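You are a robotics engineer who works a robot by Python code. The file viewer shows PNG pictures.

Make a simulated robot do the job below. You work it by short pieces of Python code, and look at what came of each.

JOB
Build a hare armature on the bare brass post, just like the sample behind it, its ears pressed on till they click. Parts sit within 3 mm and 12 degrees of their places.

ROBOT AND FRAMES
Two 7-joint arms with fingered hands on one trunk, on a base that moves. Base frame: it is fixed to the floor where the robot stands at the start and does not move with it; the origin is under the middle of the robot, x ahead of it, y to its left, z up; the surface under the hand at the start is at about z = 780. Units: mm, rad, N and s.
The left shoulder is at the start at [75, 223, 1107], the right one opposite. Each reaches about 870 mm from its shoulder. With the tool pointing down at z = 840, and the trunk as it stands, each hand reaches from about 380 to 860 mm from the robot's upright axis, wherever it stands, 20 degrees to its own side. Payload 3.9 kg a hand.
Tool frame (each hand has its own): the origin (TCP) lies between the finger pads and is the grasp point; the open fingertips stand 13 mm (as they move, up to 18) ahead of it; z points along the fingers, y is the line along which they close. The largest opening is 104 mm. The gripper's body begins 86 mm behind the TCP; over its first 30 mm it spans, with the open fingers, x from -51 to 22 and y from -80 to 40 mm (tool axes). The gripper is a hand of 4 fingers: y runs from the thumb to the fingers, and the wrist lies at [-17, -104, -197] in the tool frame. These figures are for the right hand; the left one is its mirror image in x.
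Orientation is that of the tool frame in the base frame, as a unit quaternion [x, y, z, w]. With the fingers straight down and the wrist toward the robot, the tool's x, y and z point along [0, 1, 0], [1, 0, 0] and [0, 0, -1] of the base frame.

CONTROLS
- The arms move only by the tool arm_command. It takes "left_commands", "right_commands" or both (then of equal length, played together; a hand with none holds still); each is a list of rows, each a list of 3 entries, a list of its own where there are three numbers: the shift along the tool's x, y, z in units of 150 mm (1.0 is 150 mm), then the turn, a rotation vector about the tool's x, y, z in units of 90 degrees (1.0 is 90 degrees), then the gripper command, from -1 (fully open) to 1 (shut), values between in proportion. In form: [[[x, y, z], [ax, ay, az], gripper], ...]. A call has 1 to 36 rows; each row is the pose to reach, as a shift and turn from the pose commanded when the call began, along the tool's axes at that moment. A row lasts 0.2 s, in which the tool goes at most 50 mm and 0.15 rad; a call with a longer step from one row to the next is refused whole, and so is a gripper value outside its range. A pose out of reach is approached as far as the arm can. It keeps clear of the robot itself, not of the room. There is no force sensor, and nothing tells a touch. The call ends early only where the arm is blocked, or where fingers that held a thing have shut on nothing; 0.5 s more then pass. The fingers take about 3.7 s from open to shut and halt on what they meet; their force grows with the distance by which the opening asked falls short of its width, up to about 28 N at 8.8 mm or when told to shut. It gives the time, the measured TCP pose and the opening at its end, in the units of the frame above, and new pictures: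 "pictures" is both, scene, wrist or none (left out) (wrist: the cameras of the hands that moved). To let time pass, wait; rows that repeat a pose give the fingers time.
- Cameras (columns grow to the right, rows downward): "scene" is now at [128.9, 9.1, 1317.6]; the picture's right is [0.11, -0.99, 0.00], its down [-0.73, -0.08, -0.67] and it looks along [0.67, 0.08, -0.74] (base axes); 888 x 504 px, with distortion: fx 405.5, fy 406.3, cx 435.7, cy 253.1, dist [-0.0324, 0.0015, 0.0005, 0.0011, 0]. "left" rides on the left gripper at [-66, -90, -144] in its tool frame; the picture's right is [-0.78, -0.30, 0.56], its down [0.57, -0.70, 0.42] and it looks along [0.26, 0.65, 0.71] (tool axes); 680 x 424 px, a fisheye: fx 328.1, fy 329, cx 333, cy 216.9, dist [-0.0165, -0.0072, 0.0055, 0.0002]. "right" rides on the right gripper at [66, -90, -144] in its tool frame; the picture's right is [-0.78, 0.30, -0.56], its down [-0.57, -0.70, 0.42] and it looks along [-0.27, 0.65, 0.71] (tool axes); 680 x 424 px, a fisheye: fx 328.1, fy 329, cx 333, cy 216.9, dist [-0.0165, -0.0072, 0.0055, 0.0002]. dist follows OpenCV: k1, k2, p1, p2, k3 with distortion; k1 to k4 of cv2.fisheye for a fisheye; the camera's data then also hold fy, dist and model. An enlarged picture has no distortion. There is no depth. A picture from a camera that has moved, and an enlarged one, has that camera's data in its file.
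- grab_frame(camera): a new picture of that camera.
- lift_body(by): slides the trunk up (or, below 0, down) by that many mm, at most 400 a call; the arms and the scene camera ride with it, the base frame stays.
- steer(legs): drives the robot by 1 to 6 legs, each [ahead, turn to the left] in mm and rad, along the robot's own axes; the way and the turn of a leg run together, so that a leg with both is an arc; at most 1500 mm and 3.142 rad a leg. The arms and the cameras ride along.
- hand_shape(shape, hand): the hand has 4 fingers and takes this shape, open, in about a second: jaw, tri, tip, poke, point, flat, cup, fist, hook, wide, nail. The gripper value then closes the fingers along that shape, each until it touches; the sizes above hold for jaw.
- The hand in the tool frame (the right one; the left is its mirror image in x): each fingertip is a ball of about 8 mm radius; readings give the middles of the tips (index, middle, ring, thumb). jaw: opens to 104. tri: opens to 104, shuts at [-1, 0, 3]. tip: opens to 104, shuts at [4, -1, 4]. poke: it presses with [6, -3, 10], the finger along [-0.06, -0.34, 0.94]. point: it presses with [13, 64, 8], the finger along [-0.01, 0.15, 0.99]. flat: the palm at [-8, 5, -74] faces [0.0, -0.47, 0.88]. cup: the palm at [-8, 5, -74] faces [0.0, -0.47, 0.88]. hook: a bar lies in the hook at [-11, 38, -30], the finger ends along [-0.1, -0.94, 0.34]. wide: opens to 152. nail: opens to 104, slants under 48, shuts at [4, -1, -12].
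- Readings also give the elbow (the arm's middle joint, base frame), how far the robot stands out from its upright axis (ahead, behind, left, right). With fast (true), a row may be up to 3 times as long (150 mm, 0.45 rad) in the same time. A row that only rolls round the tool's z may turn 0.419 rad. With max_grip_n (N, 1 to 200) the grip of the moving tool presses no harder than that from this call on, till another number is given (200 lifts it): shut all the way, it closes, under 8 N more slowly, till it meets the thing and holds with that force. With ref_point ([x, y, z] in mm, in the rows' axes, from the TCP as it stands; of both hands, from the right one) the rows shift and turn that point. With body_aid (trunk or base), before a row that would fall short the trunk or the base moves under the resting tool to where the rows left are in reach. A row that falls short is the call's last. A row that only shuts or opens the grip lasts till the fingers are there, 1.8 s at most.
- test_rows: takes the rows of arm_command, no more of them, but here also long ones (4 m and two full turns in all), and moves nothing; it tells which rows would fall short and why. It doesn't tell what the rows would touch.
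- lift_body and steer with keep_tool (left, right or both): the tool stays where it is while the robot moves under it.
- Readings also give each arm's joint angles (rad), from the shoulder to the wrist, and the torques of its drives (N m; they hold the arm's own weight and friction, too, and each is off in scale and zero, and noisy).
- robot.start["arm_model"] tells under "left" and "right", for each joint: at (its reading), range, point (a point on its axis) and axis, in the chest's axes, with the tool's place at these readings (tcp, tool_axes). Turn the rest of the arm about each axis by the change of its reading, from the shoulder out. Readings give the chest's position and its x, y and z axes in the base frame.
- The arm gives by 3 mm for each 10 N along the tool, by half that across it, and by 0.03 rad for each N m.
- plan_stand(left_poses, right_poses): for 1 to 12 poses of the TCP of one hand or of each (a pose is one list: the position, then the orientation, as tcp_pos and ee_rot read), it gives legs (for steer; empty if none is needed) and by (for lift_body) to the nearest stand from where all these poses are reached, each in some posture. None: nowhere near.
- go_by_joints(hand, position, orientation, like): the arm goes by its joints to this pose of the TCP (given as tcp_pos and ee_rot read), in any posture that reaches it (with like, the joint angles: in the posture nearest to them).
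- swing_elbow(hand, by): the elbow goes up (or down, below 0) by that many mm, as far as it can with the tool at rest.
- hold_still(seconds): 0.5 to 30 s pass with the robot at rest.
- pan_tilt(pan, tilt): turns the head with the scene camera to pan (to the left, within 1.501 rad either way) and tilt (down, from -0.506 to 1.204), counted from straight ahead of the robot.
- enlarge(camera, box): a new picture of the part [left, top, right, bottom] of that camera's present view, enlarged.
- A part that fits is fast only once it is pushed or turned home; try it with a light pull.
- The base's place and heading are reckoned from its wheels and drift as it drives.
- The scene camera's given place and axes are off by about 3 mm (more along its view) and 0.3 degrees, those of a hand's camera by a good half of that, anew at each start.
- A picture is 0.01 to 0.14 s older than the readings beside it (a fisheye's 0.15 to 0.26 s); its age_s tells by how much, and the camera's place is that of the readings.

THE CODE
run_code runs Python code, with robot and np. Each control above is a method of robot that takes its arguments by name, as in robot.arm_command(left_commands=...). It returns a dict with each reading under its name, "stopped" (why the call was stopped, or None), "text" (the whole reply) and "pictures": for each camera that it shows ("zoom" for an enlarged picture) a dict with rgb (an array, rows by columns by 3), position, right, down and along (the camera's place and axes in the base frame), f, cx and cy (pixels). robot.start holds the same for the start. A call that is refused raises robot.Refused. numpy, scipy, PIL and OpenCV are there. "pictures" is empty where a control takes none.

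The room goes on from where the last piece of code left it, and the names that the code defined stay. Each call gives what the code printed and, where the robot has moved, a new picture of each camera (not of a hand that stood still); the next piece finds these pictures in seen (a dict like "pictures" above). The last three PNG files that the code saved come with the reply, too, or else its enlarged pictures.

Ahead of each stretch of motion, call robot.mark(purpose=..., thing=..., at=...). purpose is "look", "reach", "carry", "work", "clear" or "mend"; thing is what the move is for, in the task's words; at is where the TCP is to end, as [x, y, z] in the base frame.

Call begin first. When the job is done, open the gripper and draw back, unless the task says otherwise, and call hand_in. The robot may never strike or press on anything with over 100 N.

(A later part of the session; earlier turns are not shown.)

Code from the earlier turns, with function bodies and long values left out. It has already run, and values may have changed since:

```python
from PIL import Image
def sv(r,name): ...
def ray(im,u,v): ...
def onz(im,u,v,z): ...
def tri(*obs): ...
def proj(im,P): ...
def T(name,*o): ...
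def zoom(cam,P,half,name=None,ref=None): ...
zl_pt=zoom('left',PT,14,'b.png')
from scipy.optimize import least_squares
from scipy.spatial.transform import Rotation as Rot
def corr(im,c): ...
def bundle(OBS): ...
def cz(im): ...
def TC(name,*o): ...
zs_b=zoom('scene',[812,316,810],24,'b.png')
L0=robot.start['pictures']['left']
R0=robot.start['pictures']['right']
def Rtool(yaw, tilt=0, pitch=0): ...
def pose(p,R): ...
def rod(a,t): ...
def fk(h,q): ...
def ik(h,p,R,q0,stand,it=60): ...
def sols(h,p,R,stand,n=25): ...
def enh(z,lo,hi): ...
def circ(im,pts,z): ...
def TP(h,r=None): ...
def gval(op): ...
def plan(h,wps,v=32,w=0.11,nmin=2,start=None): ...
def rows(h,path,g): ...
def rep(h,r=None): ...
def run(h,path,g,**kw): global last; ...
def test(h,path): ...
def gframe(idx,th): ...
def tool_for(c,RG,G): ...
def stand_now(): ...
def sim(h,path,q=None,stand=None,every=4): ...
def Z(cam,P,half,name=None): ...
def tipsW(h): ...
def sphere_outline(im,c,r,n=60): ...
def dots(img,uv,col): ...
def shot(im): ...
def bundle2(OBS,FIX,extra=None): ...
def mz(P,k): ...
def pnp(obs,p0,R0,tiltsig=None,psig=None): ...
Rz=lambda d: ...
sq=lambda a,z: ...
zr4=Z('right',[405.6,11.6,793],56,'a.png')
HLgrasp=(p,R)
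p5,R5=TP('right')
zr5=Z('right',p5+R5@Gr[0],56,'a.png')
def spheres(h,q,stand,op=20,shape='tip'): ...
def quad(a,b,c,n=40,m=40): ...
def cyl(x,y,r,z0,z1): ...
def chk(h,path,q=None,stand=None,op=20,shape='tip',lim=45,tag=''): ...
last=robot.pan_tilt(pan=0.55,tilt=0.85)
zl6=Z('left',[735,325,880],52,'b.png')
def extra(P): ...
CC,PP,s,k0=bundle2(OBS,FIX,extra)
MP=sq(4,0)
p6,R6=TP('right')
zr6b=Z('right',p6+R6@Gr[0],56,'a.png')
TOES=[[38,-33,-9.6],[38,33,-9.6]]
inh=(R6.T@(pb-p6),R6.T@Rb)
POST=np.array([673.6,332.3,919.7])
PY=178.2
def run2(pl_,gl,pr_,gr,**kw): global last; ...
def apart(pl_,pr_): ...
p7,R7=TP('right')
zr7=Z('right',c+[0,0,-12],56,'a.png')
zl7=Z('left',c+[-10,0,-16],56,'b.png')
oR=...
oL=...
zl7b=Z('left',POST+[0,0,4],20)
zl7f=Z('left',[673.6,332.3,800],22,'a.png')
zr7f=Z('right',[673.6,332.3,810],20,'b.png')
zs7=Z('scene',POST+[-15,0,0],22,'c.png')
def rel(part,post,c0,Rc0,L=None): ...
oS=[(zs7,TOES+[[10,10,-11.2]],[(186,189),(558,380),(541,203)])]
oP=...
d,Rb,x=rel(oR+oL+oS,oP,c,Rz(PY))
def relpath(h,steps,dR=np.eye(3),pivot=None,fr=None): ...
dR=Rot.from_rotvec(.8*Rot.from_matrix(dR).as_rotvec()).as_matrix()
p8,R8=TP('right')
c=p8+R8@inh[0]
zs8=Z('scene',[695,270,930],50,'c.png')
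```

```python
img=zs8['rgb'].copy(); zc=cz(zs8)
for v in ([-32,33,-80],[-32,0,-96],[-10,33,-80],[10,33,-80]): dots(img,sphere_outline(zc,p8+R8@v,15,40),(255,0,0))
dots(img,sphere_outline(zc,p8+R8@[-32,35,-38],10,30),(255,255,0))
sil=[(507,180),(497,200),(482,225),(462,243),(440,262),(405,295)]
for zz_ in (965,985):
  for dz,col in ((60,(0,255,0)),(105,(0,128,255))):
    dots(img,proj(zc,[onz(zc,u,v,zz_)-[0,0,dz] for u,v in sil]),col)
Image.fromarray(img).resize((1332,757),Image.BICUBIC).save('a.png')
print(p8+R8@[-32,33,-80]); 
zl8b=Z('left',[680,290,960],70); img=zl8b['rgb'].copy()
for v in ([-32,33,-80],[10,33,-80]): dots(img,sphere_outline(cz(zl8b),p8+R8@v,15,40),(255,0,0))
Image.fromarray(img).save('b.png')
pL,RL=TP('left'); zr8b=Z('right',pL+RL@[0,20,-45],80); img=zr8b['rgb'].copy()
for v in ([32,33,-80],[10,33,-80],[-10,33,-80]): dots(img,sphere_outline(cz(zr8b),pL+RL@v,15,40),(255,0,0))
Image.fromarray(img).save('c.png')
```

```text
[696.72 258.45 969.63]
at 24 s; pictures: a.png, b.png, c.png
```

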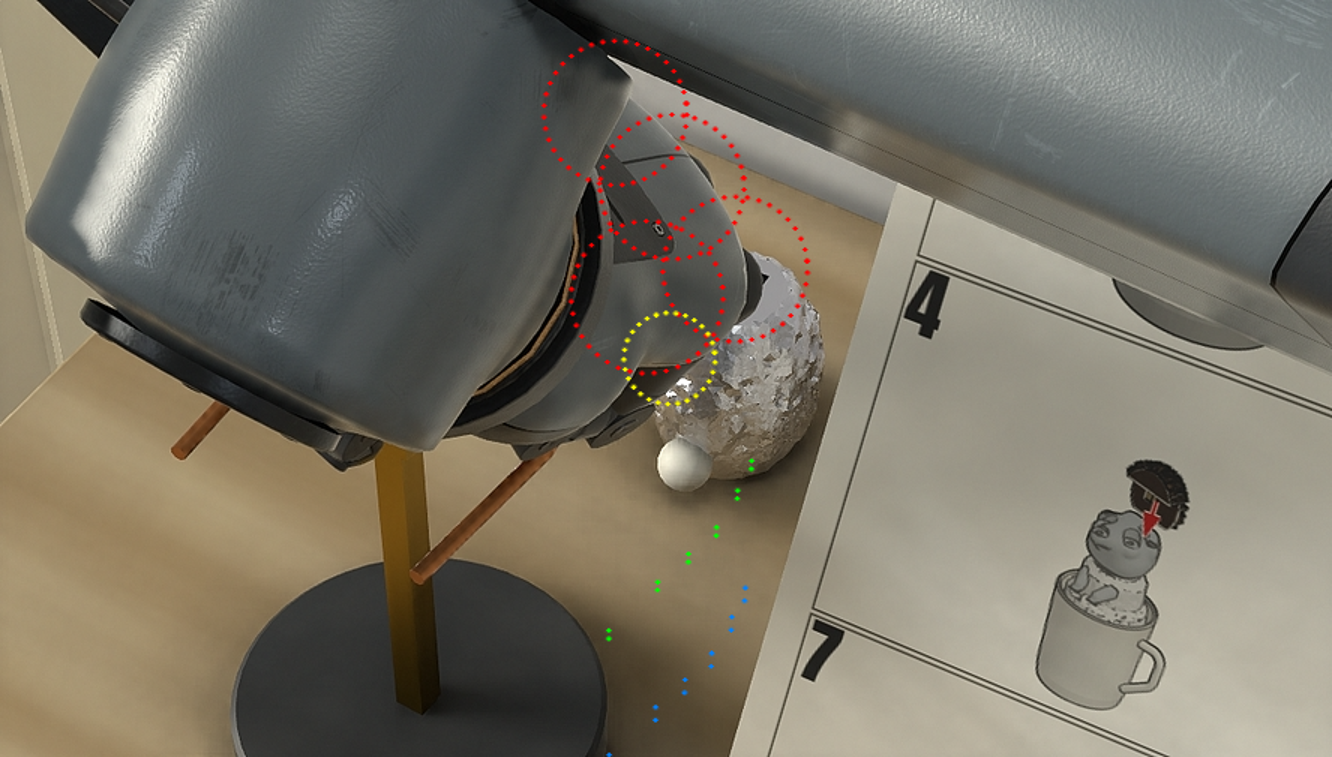

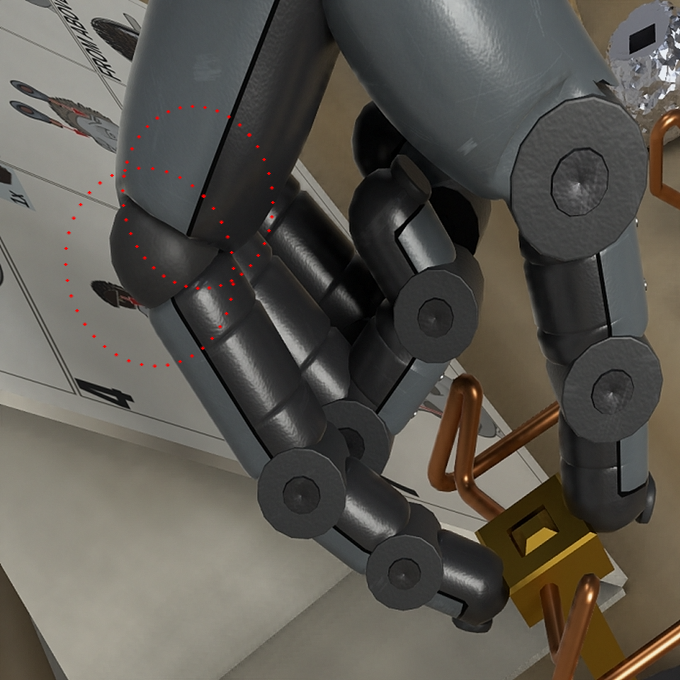

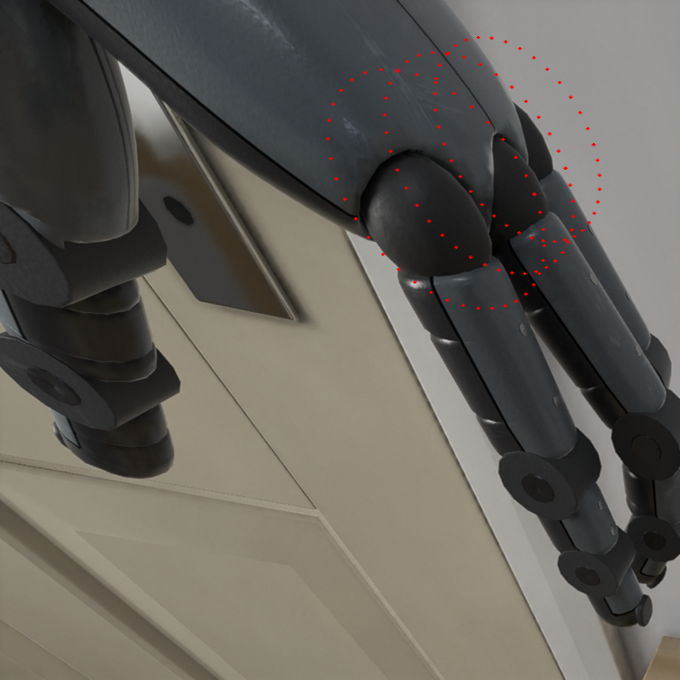

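```python
path=relpath('right',[[0,0,-z] for z in (5,14,26,39,52,65,77,87,94,98,100)])
chk('right',path); assert apart([TP('left')],path)>35
robot.mark(purpose='carry',thing='hind legs',at=[675,328,813])
run('right',path,1)
p9,R9=TP('right'); c=p9+R9@inh[0]
zl9=Z('left',[674,325,850],70,'b.png'); zs9=Z('scene',[690,280,850],50,'c.png')
```

```text
n 11 err 0.001 margin (np.float64(0.07), 2, 10) q [ 1.42 -0.33 -1.53  0.63 -2.31  0.96 -1.16] elb [ 484.  -42. 1137.] wr [568. 261. 996.] {'card': (-1, 'palm', 10), 'sample': (27, 'wrist', 10)}
apart (60, 0, 'fore', 'cam')
right t 25.7 stopped None tcp [674.8, 326.6, 850.5] [0.786, 0.581, 0.131, -0.166] gap 12.7 
  tips [[8.2, 14.2, 5.1], [-11.0, -2.9, -54.9], [-30.2, -5.4, -62.0], [-0.2, -17.3, 3.0]] 
  q [1.452, -0.241, -1.44, 0.785, -2.344, 1.063, -1.161] elbow [503.3, -60.9, 1147.9] 
  tq [13.71, 3.11, 5.8, 0.1, -0.08, -0.05, 0.1]
  err [-1.  -1.7 37.4] [-0.04  0.25  0.05]
at 26 s; pictures: scene, right, b.png, c.png
```

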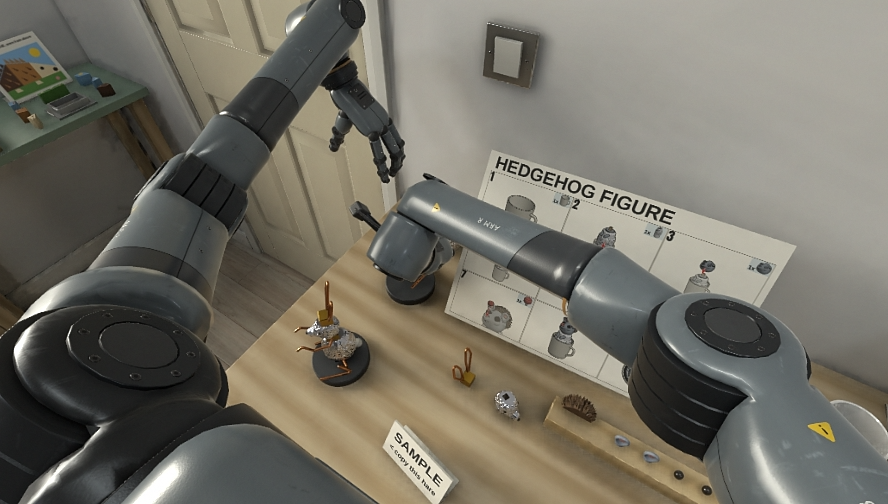

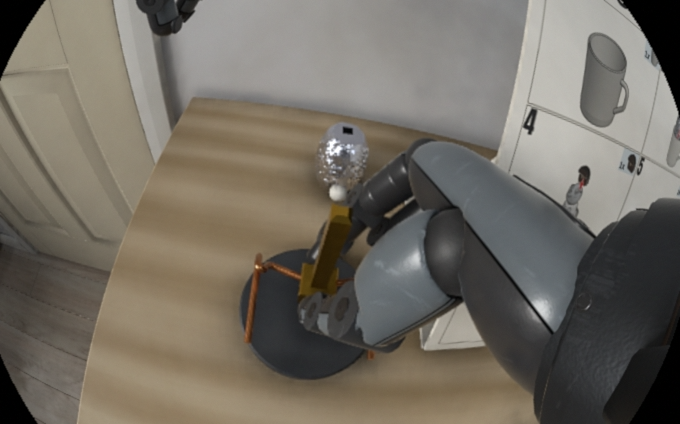

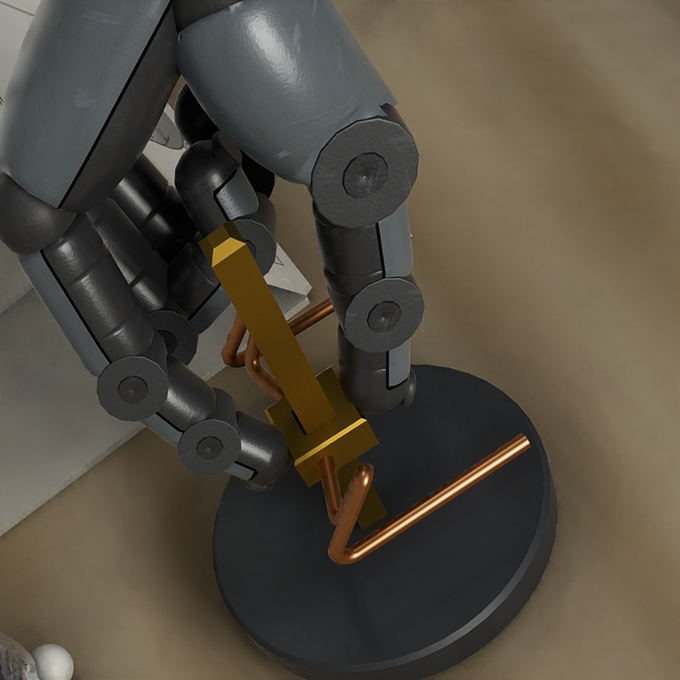

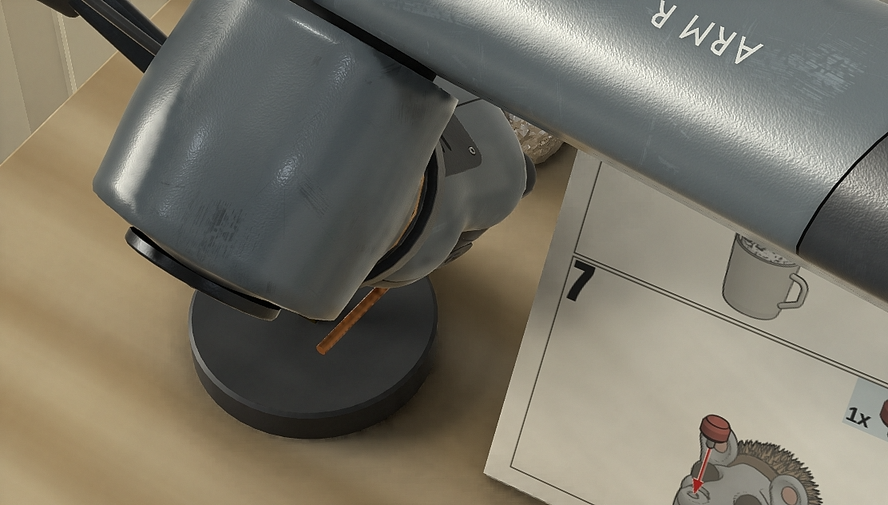

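```python
print(last['text'])
test('right',relpath('right',[[0,0,-z] for z in (5,14,26,34,37)]))
```

```text
time_s: 25.7
left_tcp_pos: [754.8, 486.3, 966.3]
left_ee_rot: [0.994, 0.046, -0.006, -0.103]
left_finger_gap: 103.9
left_shape: jaw
left_fingertips: [[-11.7, 59.3, 2.1], [10.6, 60.9, 3.4], [35.5, 59.6, 0.1], [0.4, -60.1, 0.6]]
left_joint angles: [0.733, 0.993, -0.178, 1.1, 1.415, -1.838, -1.442]
left_joint torques: [14.84, 11.89, 6.09, 4.57, -0.16, 0.04, 0.0]
left_elbow: [436.1, 438.4, 1122.8]
right_tcp_pos: [674.8, 326.6, 850.5]
right_ee_rot: [0.786, 0.581, 0.131, -0.166]
right_finger_gap: 12.7
right_shape: tip
right_fingertips: [[8.2, 14.2, 5.1], [-11.0, -2.9, -54.9], [-30.2, -5.4, -62.0], [-0.2, -17.3, 3.0]]
right_joint angles: [1.452, -0.241, -1.44, 0.785, -2.344, 1.063, -1.161]
right_joint torques: [13.71, 3.11, 5.8, 0.1, -0.08, -0.05, 0.1]
right_elbow: [503.3, -60.9, 1147.9]
right hand out of reach, approached as far as the arm can: row 7 (row 7: the arm would meet the robot's body; short by 12.0 mm and 0.0 rad)
right joints allow a turn about the tool's z of: [0.0, -1.745]
trunk travel left (down, up): [-659.0, 281.0]
robot x, y, heading: [178.8, 1.0, 0.001]
stands out: [628.0, 235.0, 594.0, 304.0]
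chest position: [180.2, 0.4, 1205.1]
chest axes: [[1.0, 0.0002, 0.0], [-0.0002, 1.0, -0.0004], [0.0, 0.0004, 1.0]]
head pan, tilt: [0.548, 0.852]
5 right hand would fall short: row 1, 2, 3, 4, 5 (row 1: the arm would meet the robot's body; short by 5.0 mm and 0.0 rad; the last pose is in reach with the trunk moved by -50.0 mm; with body_aid the robot looks for a place from which the rows are in reach)
right fingertips at the last pose, as now bent (base frame): [[691.0, 332.0, 810.0], [668.0, 296.0, 859.0], [660.0, 277.0, 858.0], [659.0, 333.0, 812.0]]
at 26 s; pictures: scene
```

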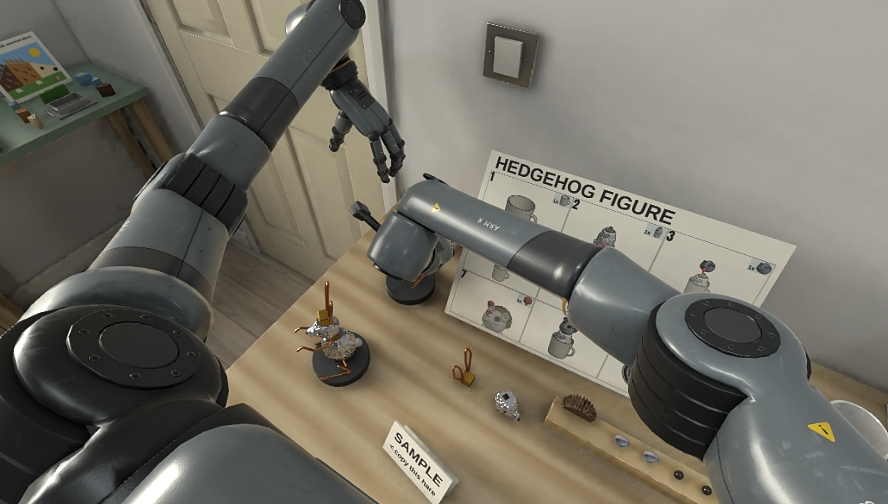

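```python
last=robot.lift_body(by=-38); rep('right'); print(last['chest position'])
zl9=Z('left',[674,325,850],70,'b.png'); zs9=Z('scene',[690,280,850],50,'c.png')
```

```text
right t 26.8 stopped None tcp [675.6, 328.1, 811.0] [0.786, 0.581, 0.132, -0.166] gap 12.5 
  tips [[8.2, 14.2, 5.1], [-11.6, -2.6, -54.2], [-30.0, -4.7, -61.6], [-0.2, -17.3, 3.0]] 
  q [1.454, -0.241, -1.438, 0.785, -2.344, 1.065, -1.161] elbow [502.5, -59.1, 1113.4] 
  tq [13.03, 1.6, 5.69, 0.19, -0.04, -0.31, 0.0]
[180.1, 1.1, 1167.7]
at 27 s; pictures: scene, right, left, b.png, c.png
```

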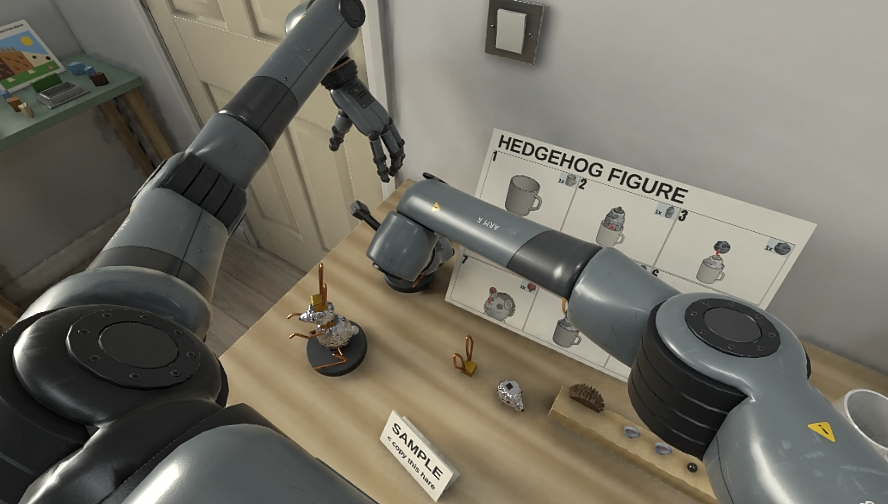

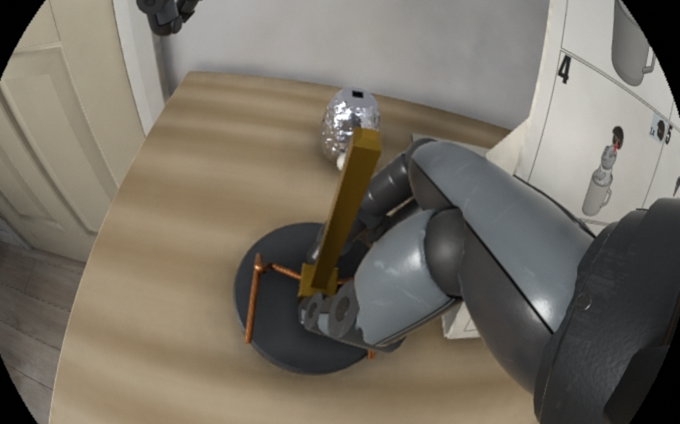

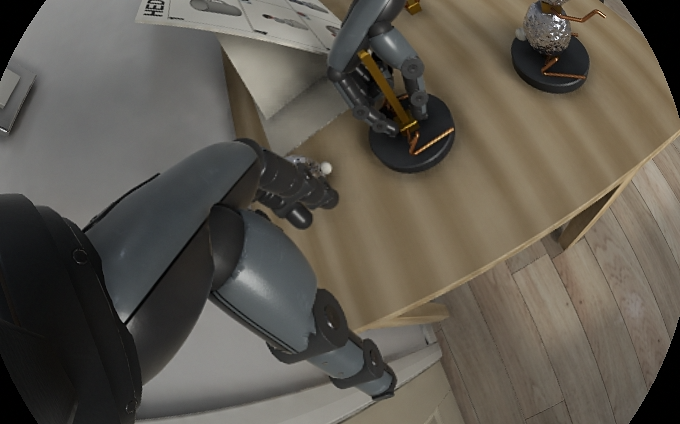

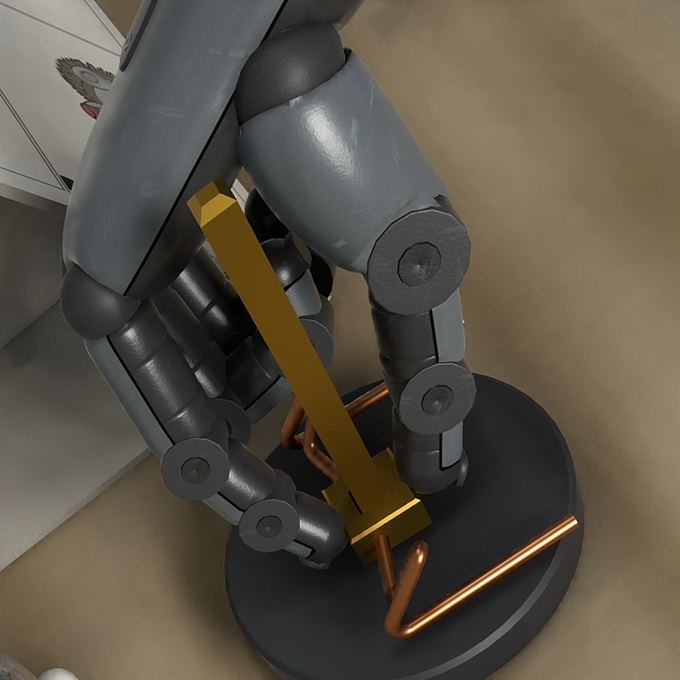

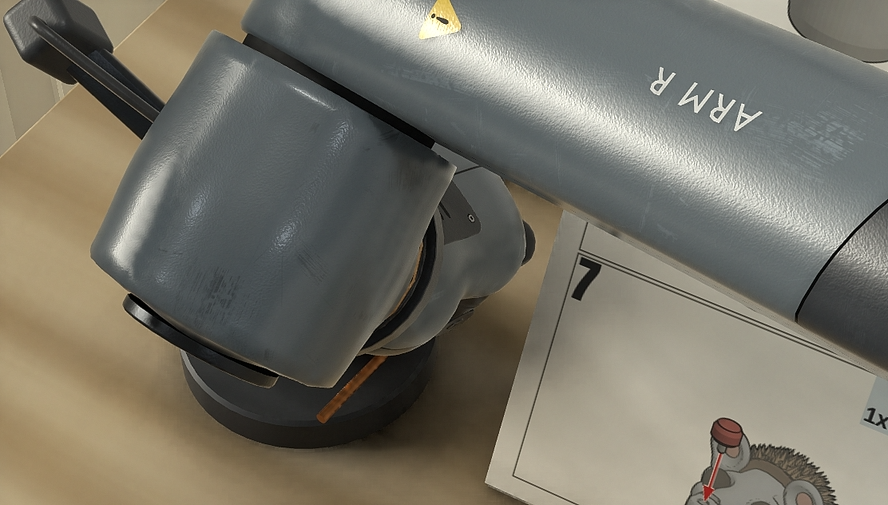

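```python
p,R=TP('right')
robot.mark(purpose='clear',thing='hind legs',at=[600,40,1040])
path=[(p,R)]+plan('right',[(p+[-1,-5,45],R),(p+[-6,-32,115],R),([600,40,1040],Rz(15)@R)],v=32)
chk('right',path,op=32); t=robot.test_rows(right_commands=rows('right',path,0)); print(t['text'])
assert 'every row is in reach' in t
run('right',path,gval(32))
zl10=Z('left',[668,332,805],40,'a.png'); zs10=Z('scene',[668,332,850],40,'b.png')
```

```text
n 17 err 0.001 margin (np.float64(0.16), 2, 0) q [ 1.46  1.08 -1.11  2.2  -1.9   1.23 -1.44] elb [ 495. -395. 1229.] wr [ 513.  -53. 1223.] {'card': (-2, 'palm', 0), 'sample': (27, 'wrist', 0)}
every row is in reach
right fingertips at the last pose, as now bent (base frame): [[613.0, 48.0, 1038.0], [600.0, 7.0, 1086.0], [598.0, -13.0, 1085.0], [582.0, 40.0, 1040.0]]
right t 31.9 stopped None tcp [600.8, 38.1, 1039.1] [0.704, 0.678, 0.111, -0.182] gap 32.3 
  tips [[9.8, 23.1, 4.1], [-10.8, -3.5, -46.3], [-30.4, -7.1, -53.9], [0.0, -24.7, 2.2]] 
  q [1.501, 1.096, -1.15, 2.213, -1.887, 1.206, -1.422] elbow [491.6, -395.5, 1239.1] 
  tq [12.2, 3.15, 7.85, -2.23, 0.31, -0.34, 0.03]
  err [ 0.8 -1.9 -0.9] [ 0.15 -0.11 -0.13]
at 32 s; pictures: scene, right, a.png, b.png
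```

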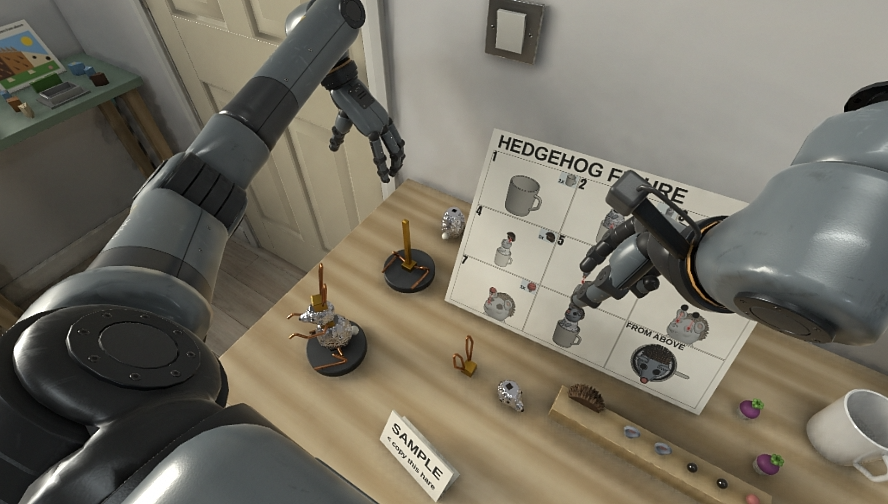

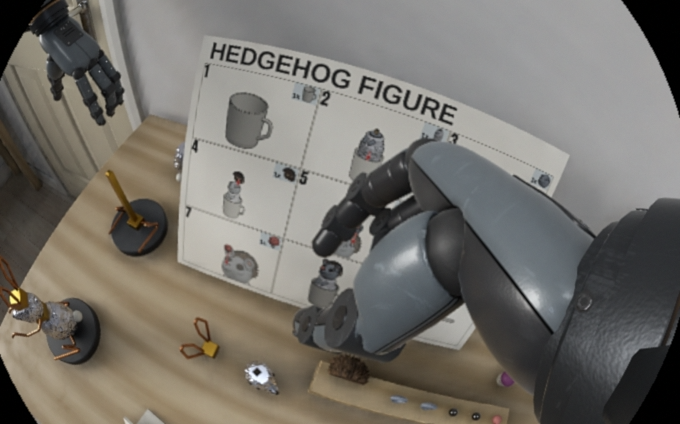

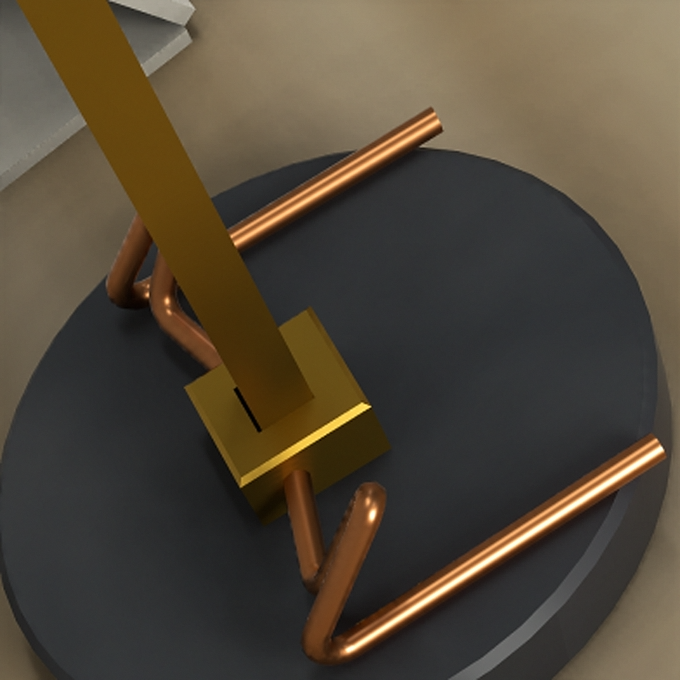

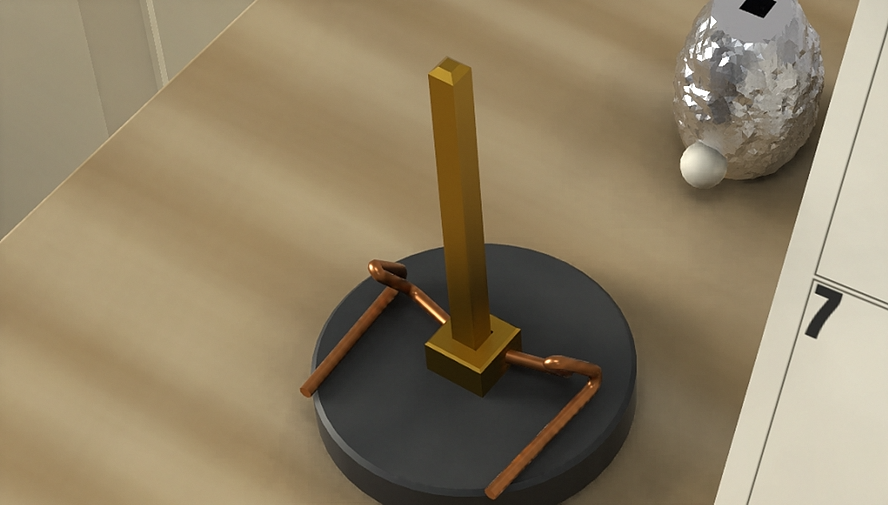

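```python
zsb=Z('scene',[806,317,812],22,'a.png')
DR=np.array([-2.4,.85,0])
bh=TC('hole',(zl6,212,146.5),(zs10,759,6)); bt=TC('tail',(zl6,315.5,284),(zs10,703.5,165))
print(PP['body hole']+DR,PP['body tail']+DR)
Q=np.array([onz(cz(zl6),u,v,837.3) for u,v in [(191,147),(216,127),(233,146),(208,166)]]);print(Q); print(np.degrees(np.arctan2(*(Q[0]+Q[1]-Q[2]-Q[3])[1::-1])),np.degrees(np.arctan2(*(Q[0]+Q[3]-Q[2]-Q[1])[1::-1])))
sil=[(zl_pt,DR,[(252,200),(430,165),(465,215),(490,260),(497,300),(270,270),(300,330),(390,132)]),(zl6,0*DR,[(161,175),(270,120),(305,150),(328,185),(341,220),(335,250),(280,290),(240,285),(200,255),(175,220)]),
(zs_b,DR,[(338,250),(345,185),(535,160),(565,215),(579,285),(570,355),(380,385),(350,320)])]
rays=[(ray(cz(im),u,v)[0]+o,ray(cz(im),u,v)[1]) for im,o,L in sil for u,v in L]
def er(x):
    r=[]
    for o,d in rays:
        o2=(o-x[:3])/x[3:];d2=d/x[3:];d2/=np.linalg.norm(d2); r.append((np.linalg.norm(o2-d2*(o2@d2))-1)*25)
    return np.r_[r,(x[2]-809)/3,(x[3]-25)/4]
f=least_squares(er,[808,317,809,25,22,33]); print(f.x,f.fun)
```

```text
hole [812.98 316.66 836.16] [0.24, 0.24]
tail [779.   315.88 795.48] [0.28, 0.28]
[812.22 316.76 837.4 ] [778.08 315.97 796.1 ]
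[[815.72 321.62 837.3 ]
 [816.76 312.62 837.3 ]
 [808.51 312.08 837.3 ]
 [807.45 320.98 837.3 ]]
4.073119966314924 96.73049782085279
[810.01 317.07 803.85  29.19  21.78  38.38] [ 0.11 -0.97 -1.61 -0.39 -0.41 -0.43  0.9  -0.58 -0.71 -0.28 -0.05  0.33  1.33  0.21 -0.54  0.45 -0.16 -0.54  0.37  0.56 -0.02  0.89  1.24  0.6  -0.37 -0.09
 -1.72  1.05]
at 32 s; pictures: a.png
```

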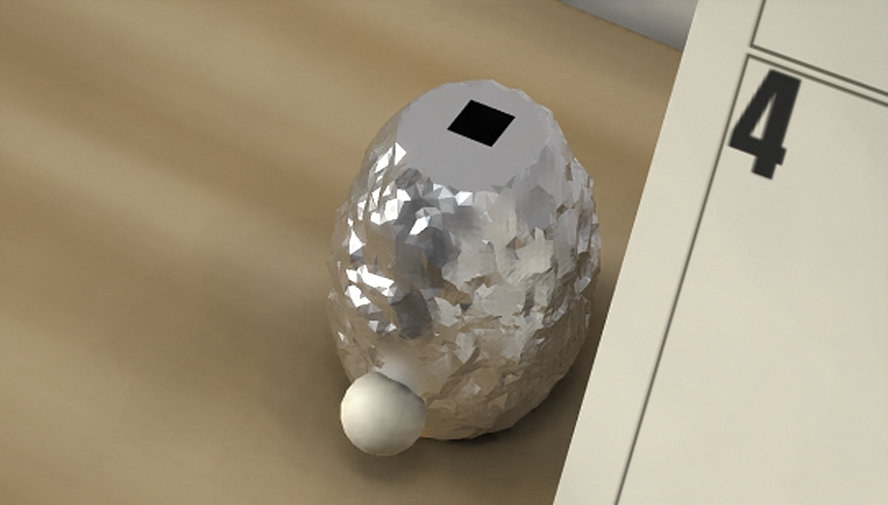

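```python
Q=np.array([onz(cz(zsb),u,v,837.3) for u,v in [(472,99),(516,118),(491,147),(446,128)]]);print(Q.mean(0),np.degrees(np.arctan2(*(Q[0]+Q[1]-Q[2]-Q[3])[1::-1])),np.degrees(np.arctan2(*(Q[0]+Q[3]-Q[2]-Q[1])[1::-1])))
def swing(h,q,dz):
    st=stand_now(); p,R,pts,ax=fk(h,q); z0=pts[3][2]; q=np.array(q); pw=rod([0,0,1],st[2])@p+[st[0],st[1],st[3]]; Rw=rod([0,0,1],st[2])@R
    for i in range(300):
        pp,RR,pts,ax=fk(h,q)
        if (pts[3][2]-z0-dz)*np.sign(dz)>=0: break
        n=np.linalg.svd(np.r_[np.cross(ax,pp-pts).T/300,ax.T])[2][-1]
        if (fk(h,q+.01*n)[2][3][2]-pts[3][2])*dz<0: n=-n
        q=ik(h,pw,Rw,q+.02*n,st)[0]
    return q
q0=np.array(last['left_joint angles']); print(q0,last['left_elbow'])
B=np.array([810,317,805.])
for dz in (50,):
  qs=swing('left',q0,dz)
  for ps,ti,pi in ((-115,0,10),(-110,0,8),(-105,0,5),(-110,5,5),(-115,5,0),(-100,0,0)):
    R1=Rtool(ps,ti,pi);print(dz,ps,ti,pi)
    q2=chk('left',plan('left',[(B+[-12,30,80],R1),(B,R1)]),qs,op=66,shape='tri',tag='   pick')
    q2=chk('left',plan('left',[(B+[-15,25,70],R1),([745,390,950],Rz(50)@R1),([690,370,965],Rz(120)@R1),(POST+[2,0,36],Rz(177)@R1)],start=(B,R1)),q2,op=44,shape='tri',tag='   carry')
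    q2=chk('left',[(POST+[2,0,-50],Rz(177)@R1)],q2,op=44,shape='tri',tag='   low')
```

```text
[812.3  316.61 837.3 ] -0.9134540494173377 88.96569874996815
[ 0.73  1.   -0.18  1.1   1.42 -1.83 -1.44] [437.3, 438.4, 1084.3]
50 -115 0 10
   pick n 10 err 0.001 margin (np.float64(0.28), 6, 5) q [ 1.    0.73 -0.81  0.83  1.62 -1.61 -1.83] elb [ 508.  355. 1084.] wr [ 854.  372. 1017.] {'wall': (17, 'wrist', 9), 'card': (19, 'fing', 9), 'sample': (21, 'elbow', 9)}
   carry n 33 err 0.000 margin (np.float64(0.23), 4, 27) q [ 0.58  1.47 -0.64  2.27  1.05 -1.73  1.97] elb [ 353.  498. 1157.] wr [ 628.  279. 1167.] {'card': (33, 'fing', 0), 'wall': (18, 'wrist', 0), 'sample': (22, 'elbow', 0)}
   low n 1 err 0.001 margin (np.float64(0.31), 4, 0) q [ 0.49  1.37 -0.79  2.2   0.84 -1.61  2.02] elb [ 353.  494. 1120.] wr [ 628.  279. 1081.] {}
50 -110 0 8
   pick n 10 err 0.001 margin (np.float64(0.3), 6, 5) q [ 0.99  0.73 -0.79  0.81  1.65 -1.59 -1.77] elb [ 507.  357. 1083.] wr [ 852.  383. 1014.] {'wall': (20, 'wrist', 8), 'card': (18, 'fing', 9), 'sample': (20, 'elbow', 9)}
   carry n 33 err 0.000 margin (np.float64(0.19), 6, 32) q [ 0.59  1.42 -0.65  2.26  1.02 -1.81  2.06] elb [ 361.  495. 1146.] wr [ 630.  269. 1165.] {'card': (34, 'fing', 0), 'wall': (21, 'wrist', 0), 'sample': (22, 'elbow', 0)}
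   low n 1 err 0.001 margin (np.float64(0.32), 6, 0) q [ 0.51  1.33 -0.8   2.19  0.81 -1.69  2.1 ] elb [ 359.  490. 1111.] wr [ 630.  269. 1079.] {}
50 -105 0 5
   pick n 10 err 0.001 margin (np.float64(0.32), 6, 5) q [ 0.99  0.73 -0.76  0.78  1.69 -1.58 -1.73] elb [ 505.  358. 1082.] wr [ 849.  397. 1010.] {'wall': (24, 'wrist', 9), 'sample': (19, 'elbow', 9), 'card': (19, 'fing', 9)}
   carry n 33 err 0.000 margin (np.float64(0.09), 6, 32) q [ 0.6   1.35 -0.66  2.25  0.95 -1.92  2.14] elb [ 372.  489. 1131.] wr [ 633.  255. 1161.] {'card': (34, 'fing', 0), 'wall': (25, 'wrist', 0), 'sample': (21, 'elbow', 0)}
   low n 1 err 0.001 margin (np.float64(0.22), 6, 0) q [ 0.52  1.28 -0.82  2.18  0.76 -1.79  2.19] elb [ 367.  484. 1099.] wr [ 633.  255. 1075.] {'card': (45, 'cam', 0), 'sample': (45, 'fore', 0)}
50 -110 5 5
   pick n 10 err 0.001 margin (np.float64(0.35), 6, 5) q [ 0.93  0.78 -0.73  0.89  1.7  -1.55 -1.81] elb [ 493.  375. 1077.] wr [ 839.  399. 1011.] {'wall': (33, 'wrist', 8), 'sample': (14, 'elbow', 9), 'card': (19, 'fing', 9)}
   carry n 33 err 0.000 margin (np.float64(0.04), 6, 32) q [ 0.63  1.31 -0.67  2.22  0.95 -1.97  2.01] elb [ 381.  484. 1124.] wr [ 643.  252. 1161.] {'card': (34, 'fing', 0), 'wall': (34, 'wrist', 0), 'sample': (16, 'elbow', 0)}
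   low n 1 err 0.001 margin (np.float64(0.18), 6, 0) q [ 0.54  1.24 -0.82  2.14  0.77 -1.83  2.05] elb [ 375.  479. 1093.] wr [ 643.  252. 1075.] {'card': (38, 'cam', 0), 'sample': (43, 'fore', 0)}
50 -115 5 0
   pick n 11 err 0.000 margin (np.float64(0.23), 6, 6) q [ 1.06  0.66 -0.73  0.55  1.71 -1.67 -2.05] elb [ 521.  334. 1091.] wr [ 854.  412. 1002.] {'wall': (15, 'wrist', 10), 'sample': (28, 'elbow', 9), 'card': (21, 'fing', 10)}
   carry n 33 err 0.000 margin (np.float64(0.03), 6, 32) q [ 0.58  1.29 -0.67  2.26  0.79 -1.97  1.93] elb [ 377.  483. 1112.] wr [ 627.  240. 1153.] {'card': (35, 'fing', 0), 'wall': (19, 'wrist', 0), 'sample': (28, 'elbow', 0)}
   low n 1 err 0.001 margin (np.float64(0.17), 6, 0) q [ 0.5   1.22 -0.83  2.17  0.61 -1.83  1.98] elb [ 370.  478. 1083.] wr [ 627.  240. 1067.] {'sample': (28, 'fore', 0)}
50 -100 0 0
   pick n 10 err 0.001 margin (np.float64(0.33), 6, 5) q [ 0.99  0.72 -0.71  0.7   1.74 -1.58 -1.73] elb [ 506.  357. 1082.] wr [ 844.  417. 1002.] {'wall': (28, 'wrist', 9), 'sample': (20, 'elbow', 9), 'card': (20, 'fing', 9)}
   carry n 33 err 0.001 margin (np.float64(0.03), 6, 30) q [ 0.75  1.36 -0.84  2.25  0.95 -1.98  2.29] elb [ 388.  484. 1145.] wr [ 636.  234. 1152.] {'card': (35, 'fing', 0), 'wall': (30, 'wrist', 0), 'sample': (21, 'elbow', 0)}
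   low n 1 err 0.001 margin (np.float64(0.16), 6, 0) q [ 0.66  1.28 -0.99  2.17  0.76 -1.85  2.34] elb [ 387.  478. 1111.] wr [ 636.  234. 1066.] {'card': (36, 'cam', 0), 'sample': (45, 'fore', 0)}
at 32 s; pictures: none, as the robot has not moved
```

```python
robot.mark(purpose='reach',thing='body',at=[810,317,808])
last=robot.hand_shape(shape='tri',hand='left')
last=robot.swing_elbow(hand='left',by=90); rep('left')
R1=Rtool(-106,0,6)
path=plan('left',[(B+[-12,45,95],R1),(B+[-2,5,58],R1)],v=28)
chk('left',path,op=80,shape='tri')
def ok(h,path):
    t=robot.test_rows(**{h+'_commands':rows(h,path,0)})
    if 'every row is in reach' not in t: print(t['text']); return False
    return True
assert ok('left',path)
run('left',path,gval(62))
zl11=Z('left',B+[0,0,20],75,'a.png'); zs11=Z('scene',B+[0,0,40],40,'b.png')
```

```text
left t 34.5 stopped None tcp [756.0, 484.6, 926.8] [0.994, 0.047, -0.005, -0.103] gap 103.9 
  tips [[-11.7, 59.3, 2.1], [10.6, 60.9, 3.4], [29.8, -7.9, -54.1], [0.4, -60.1, 0.6]] 
  q [1.014, 1.302, -0.949, 1.1, 1.99, -1.518, -1.489] elbow [427.4, 460.9, 1169.2] 
  tq [15.03, 9.73, 8.1, 0.07, -0.3, -0.05, 0.0]
 n 9 err 0.000 margin (np.float64(0.38), 6, 5) q [ 1.11  0.9  -1.    0.92  1.93 -1.55 -1.67] elb [ 500.  385. 1129.] wr [ 847.  397. 1069.] {'wall': (24, 'wrist', 8), 'card': (41, 'palm', 8)}
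left t 36.7 stopped None tcp [807.1, 322.2, 861.5] [0.988, -0.144, 0.006, -0.055] gap 63.7 
  tips [[-10.5, 39.0, 4.7], [10.7, 39.3, 3.9], [30.5, -6.5, -54.0], [0.0, -39.7, 2.6]] 
  q [1.121, 0.925, -1.035, 0.956, 1.957, -1.541, -1.663] elbow [499.2, 388.6, 1131.2] 
  tq [17.19, 8.29, 7.13, 1.12, -0.13, 0.0, -0.01]
  err [-0.9  0.2 -1.5] [ 0.39  0.12 -0.57]
at 37 s; pictures: scene, left, a.png, b.png
```

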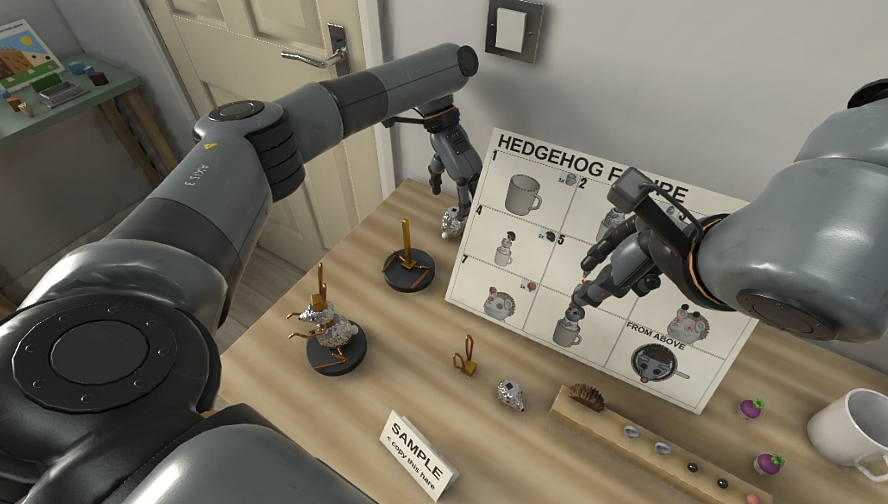

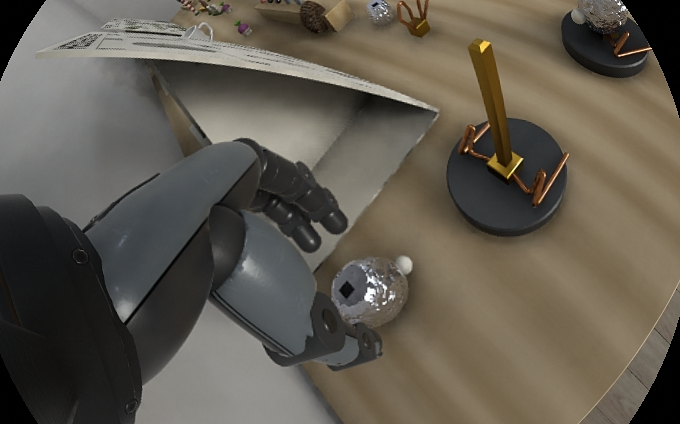

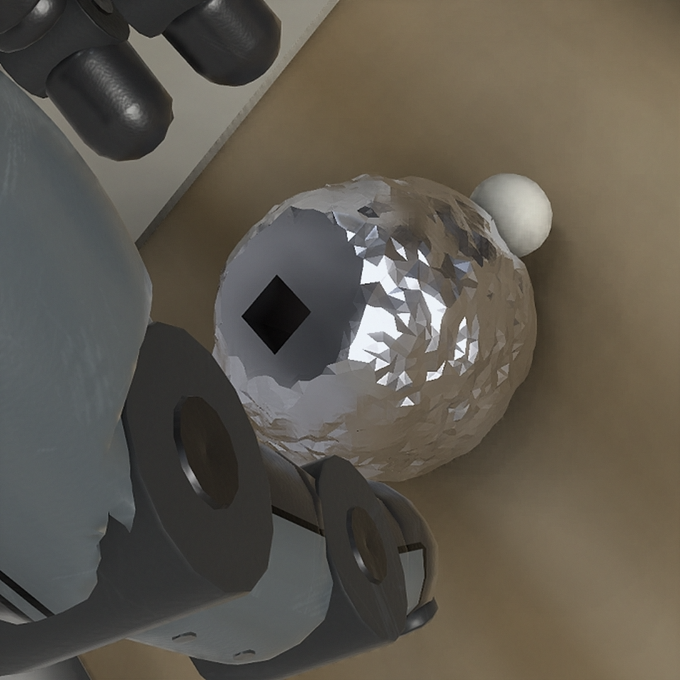

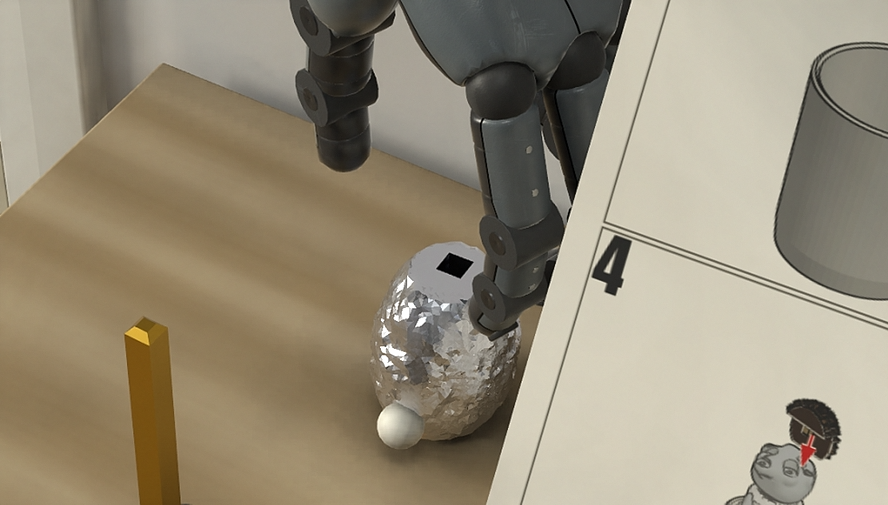

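```python
bh=TC('hole',(zl11,276.5,315),(zs11,455.5,265.5)); bt=TC('tail',(zl11,511,215),(zs11,399.5,426))
HQ=[(277,274),(311.5,314),(276,355),(241,316)]
Q=np.array([onz(cz(zl11),u,v,bh[2]) for u,v in HQ]);print(Q,np.linalg.norm(Q-np.roll(Q,1,0),axis=1),np.degrees(np.arctan2(*(Q[0]+Q[1]-Q[2]-Q[3])[1::-1])),np.degrees(np.arctan2(*(Q[0]+Q[3]-Q[2]-Q[1])[1::-1])))
print('tail heading',np.degrees(np.arctan2(*(bh-bt)[1::-1])))
sil2=sil+[(zl11,0*DR,[(320,188),(375,175),(430,181),(470,200),(525,270),(538,330),(528,385),(495,430),(450,463),(400,481)]),(zsb,0*DR,[(360,165),(335,225),(329,300),(340,350),(470,438),(530,415),(575,365),(598,290),(598,220),(578,150)])]
rays=[(ray(cz(im),u,v)[0]+o,ray(cz(im),u,v)[1]) for im,o,L in sil2 for u,v in L]
def er2(x):
    r=[];A=np.diag(1/x[3:6])@np.array([[1,0,-x[6]],[0,1,0],[0,0,1]])
    for o,d in rays:
        o2=A@(o-x[:3]);d2=A@d;d2/=np.linalg.norm(d2); r.append((np.linalg.norm(o2-d2*(o2@d2))-1)*25)
    return np.r_[r]
f=least_squares(er2,[808,317,809,25,22,33,0]); print(f.x,np.std(f.fun))
zl11p=Z('left',POST,24,'a.png')
print(tipsW('left'))
img=zs11['rgb'].copy()
for t in tipsW('left')[[0,3]]: dots(img,sphere_outline(cz(zs11),t,8.5,24),(0,255,0))
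Image.fromarray(img).save('b.png')
```

```text
hole [814.66 317.18 835.36] [0.35, 0.35]
tail [781.44 316.68 793.22] [0.59, 0.59]
[[810.64 312.27 835.36]
 [810.69 321.25 835.36]
 [819.09 321.35 835.36]
 [819.43 312.39 835.36]] [8.79 8.98 8.4  8.97] -179.29544964887606 -89.04147056442561
tail heading 0.8525919918055012
[810.62 317.27 802.99  27.87  22.23  37.96  -0.03] 0.7211488869775654
[[786.09 288.55 852.56]
 [806.31 282.13 853.24]
 [836.68 313.92 915.77]
 [818.44 360.29 863.3 ]]
at 37 s; pictures: a.png, b.png
```

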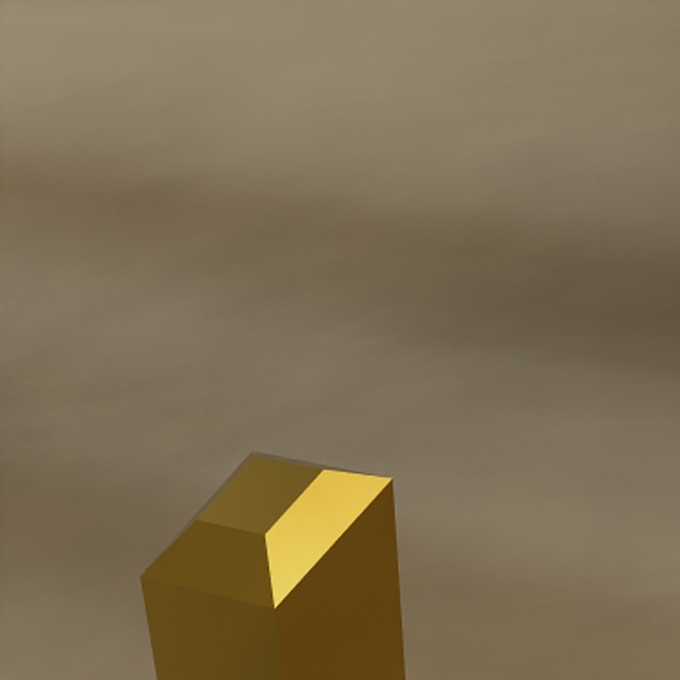

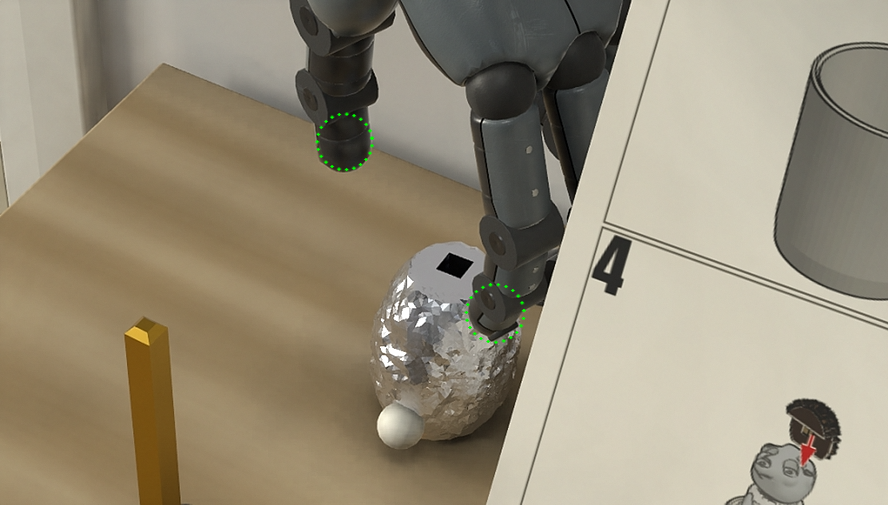

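```python
Bc=np.array([810.9,317.2,805.5]); gp=(Bc-R1@[0,1.2,3.5],R1)
cmd=(B+[-2,5,58],R1); pm,Rm=TP('left'); est=(pm+cmd[0])/2
path=[(p+(pm-est),R@R1.T@Rm) for p,R in plan('left',[(gp[0]+[0,0,25],R1),gp],v=14,start=(est,R1))]
chk('left',path,op=62,shape='tri'); assert ok('left',path)
run('left',path,[gval(62)]*(len(path)-2)+[gval(54)]*2)
print(tipsW('left'))
BOXL=[295,215,455,375]
def ZB(cam,box,name=None):
    z=robot.enlarge(camera=cam,box=box)['pictures']['zoom']; z['cam']=cam
    if name: Image.fromarray(z['rgb']).save(name)
    return z
zl12=ZB('left',[265,185,435,355],'a.png'); zs12=Z('scene',B+[0,0,20],30,'b.png')
```

```text
n 6 err 0.001 margin (np.float64(0.47), 6, 0) q [ 1.09  0.8  -1.06  0.79  1.92 -1.5  -1.76] elb [ 512.  364. 1107.] wr [ 851.  392. 1015.] {'card': (23, 'fing', 5), 'wall': (20, 'wrist', 1), 'sample': (42, 'elbow', 5)}
left t 38.3 stopped None tcp [809.0, 319.1, 811.0] [0.988, -0.143, 0.006, -0.054] gap 52.8 
  tips [[-10.1, 34.3, 3.9], [11.7, 34.2, 4.5], [30.5, -6.5, -54.0], [0.1, -34.5, 2.2]] 
  q [1.086, 0.808, -1.035, 0.803, 1.908, -1.499, -1.752] elbow [510.0, 366.3, 1107.7] 
  tq [17.73, 8.52, 5.96, 1.47, -0.14, -0.1, 0.08]
  err [-1.68  1.    2.64] [-0.11  0.01  0.11]
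[[789.75 289.67 803.44]
 [810.7  283.66 802.77]
 [838.61 310.98 865.28]
 [818.89 352.19 812.55]]
at 38 s; pictures: scene, left, a.png, b.png
```

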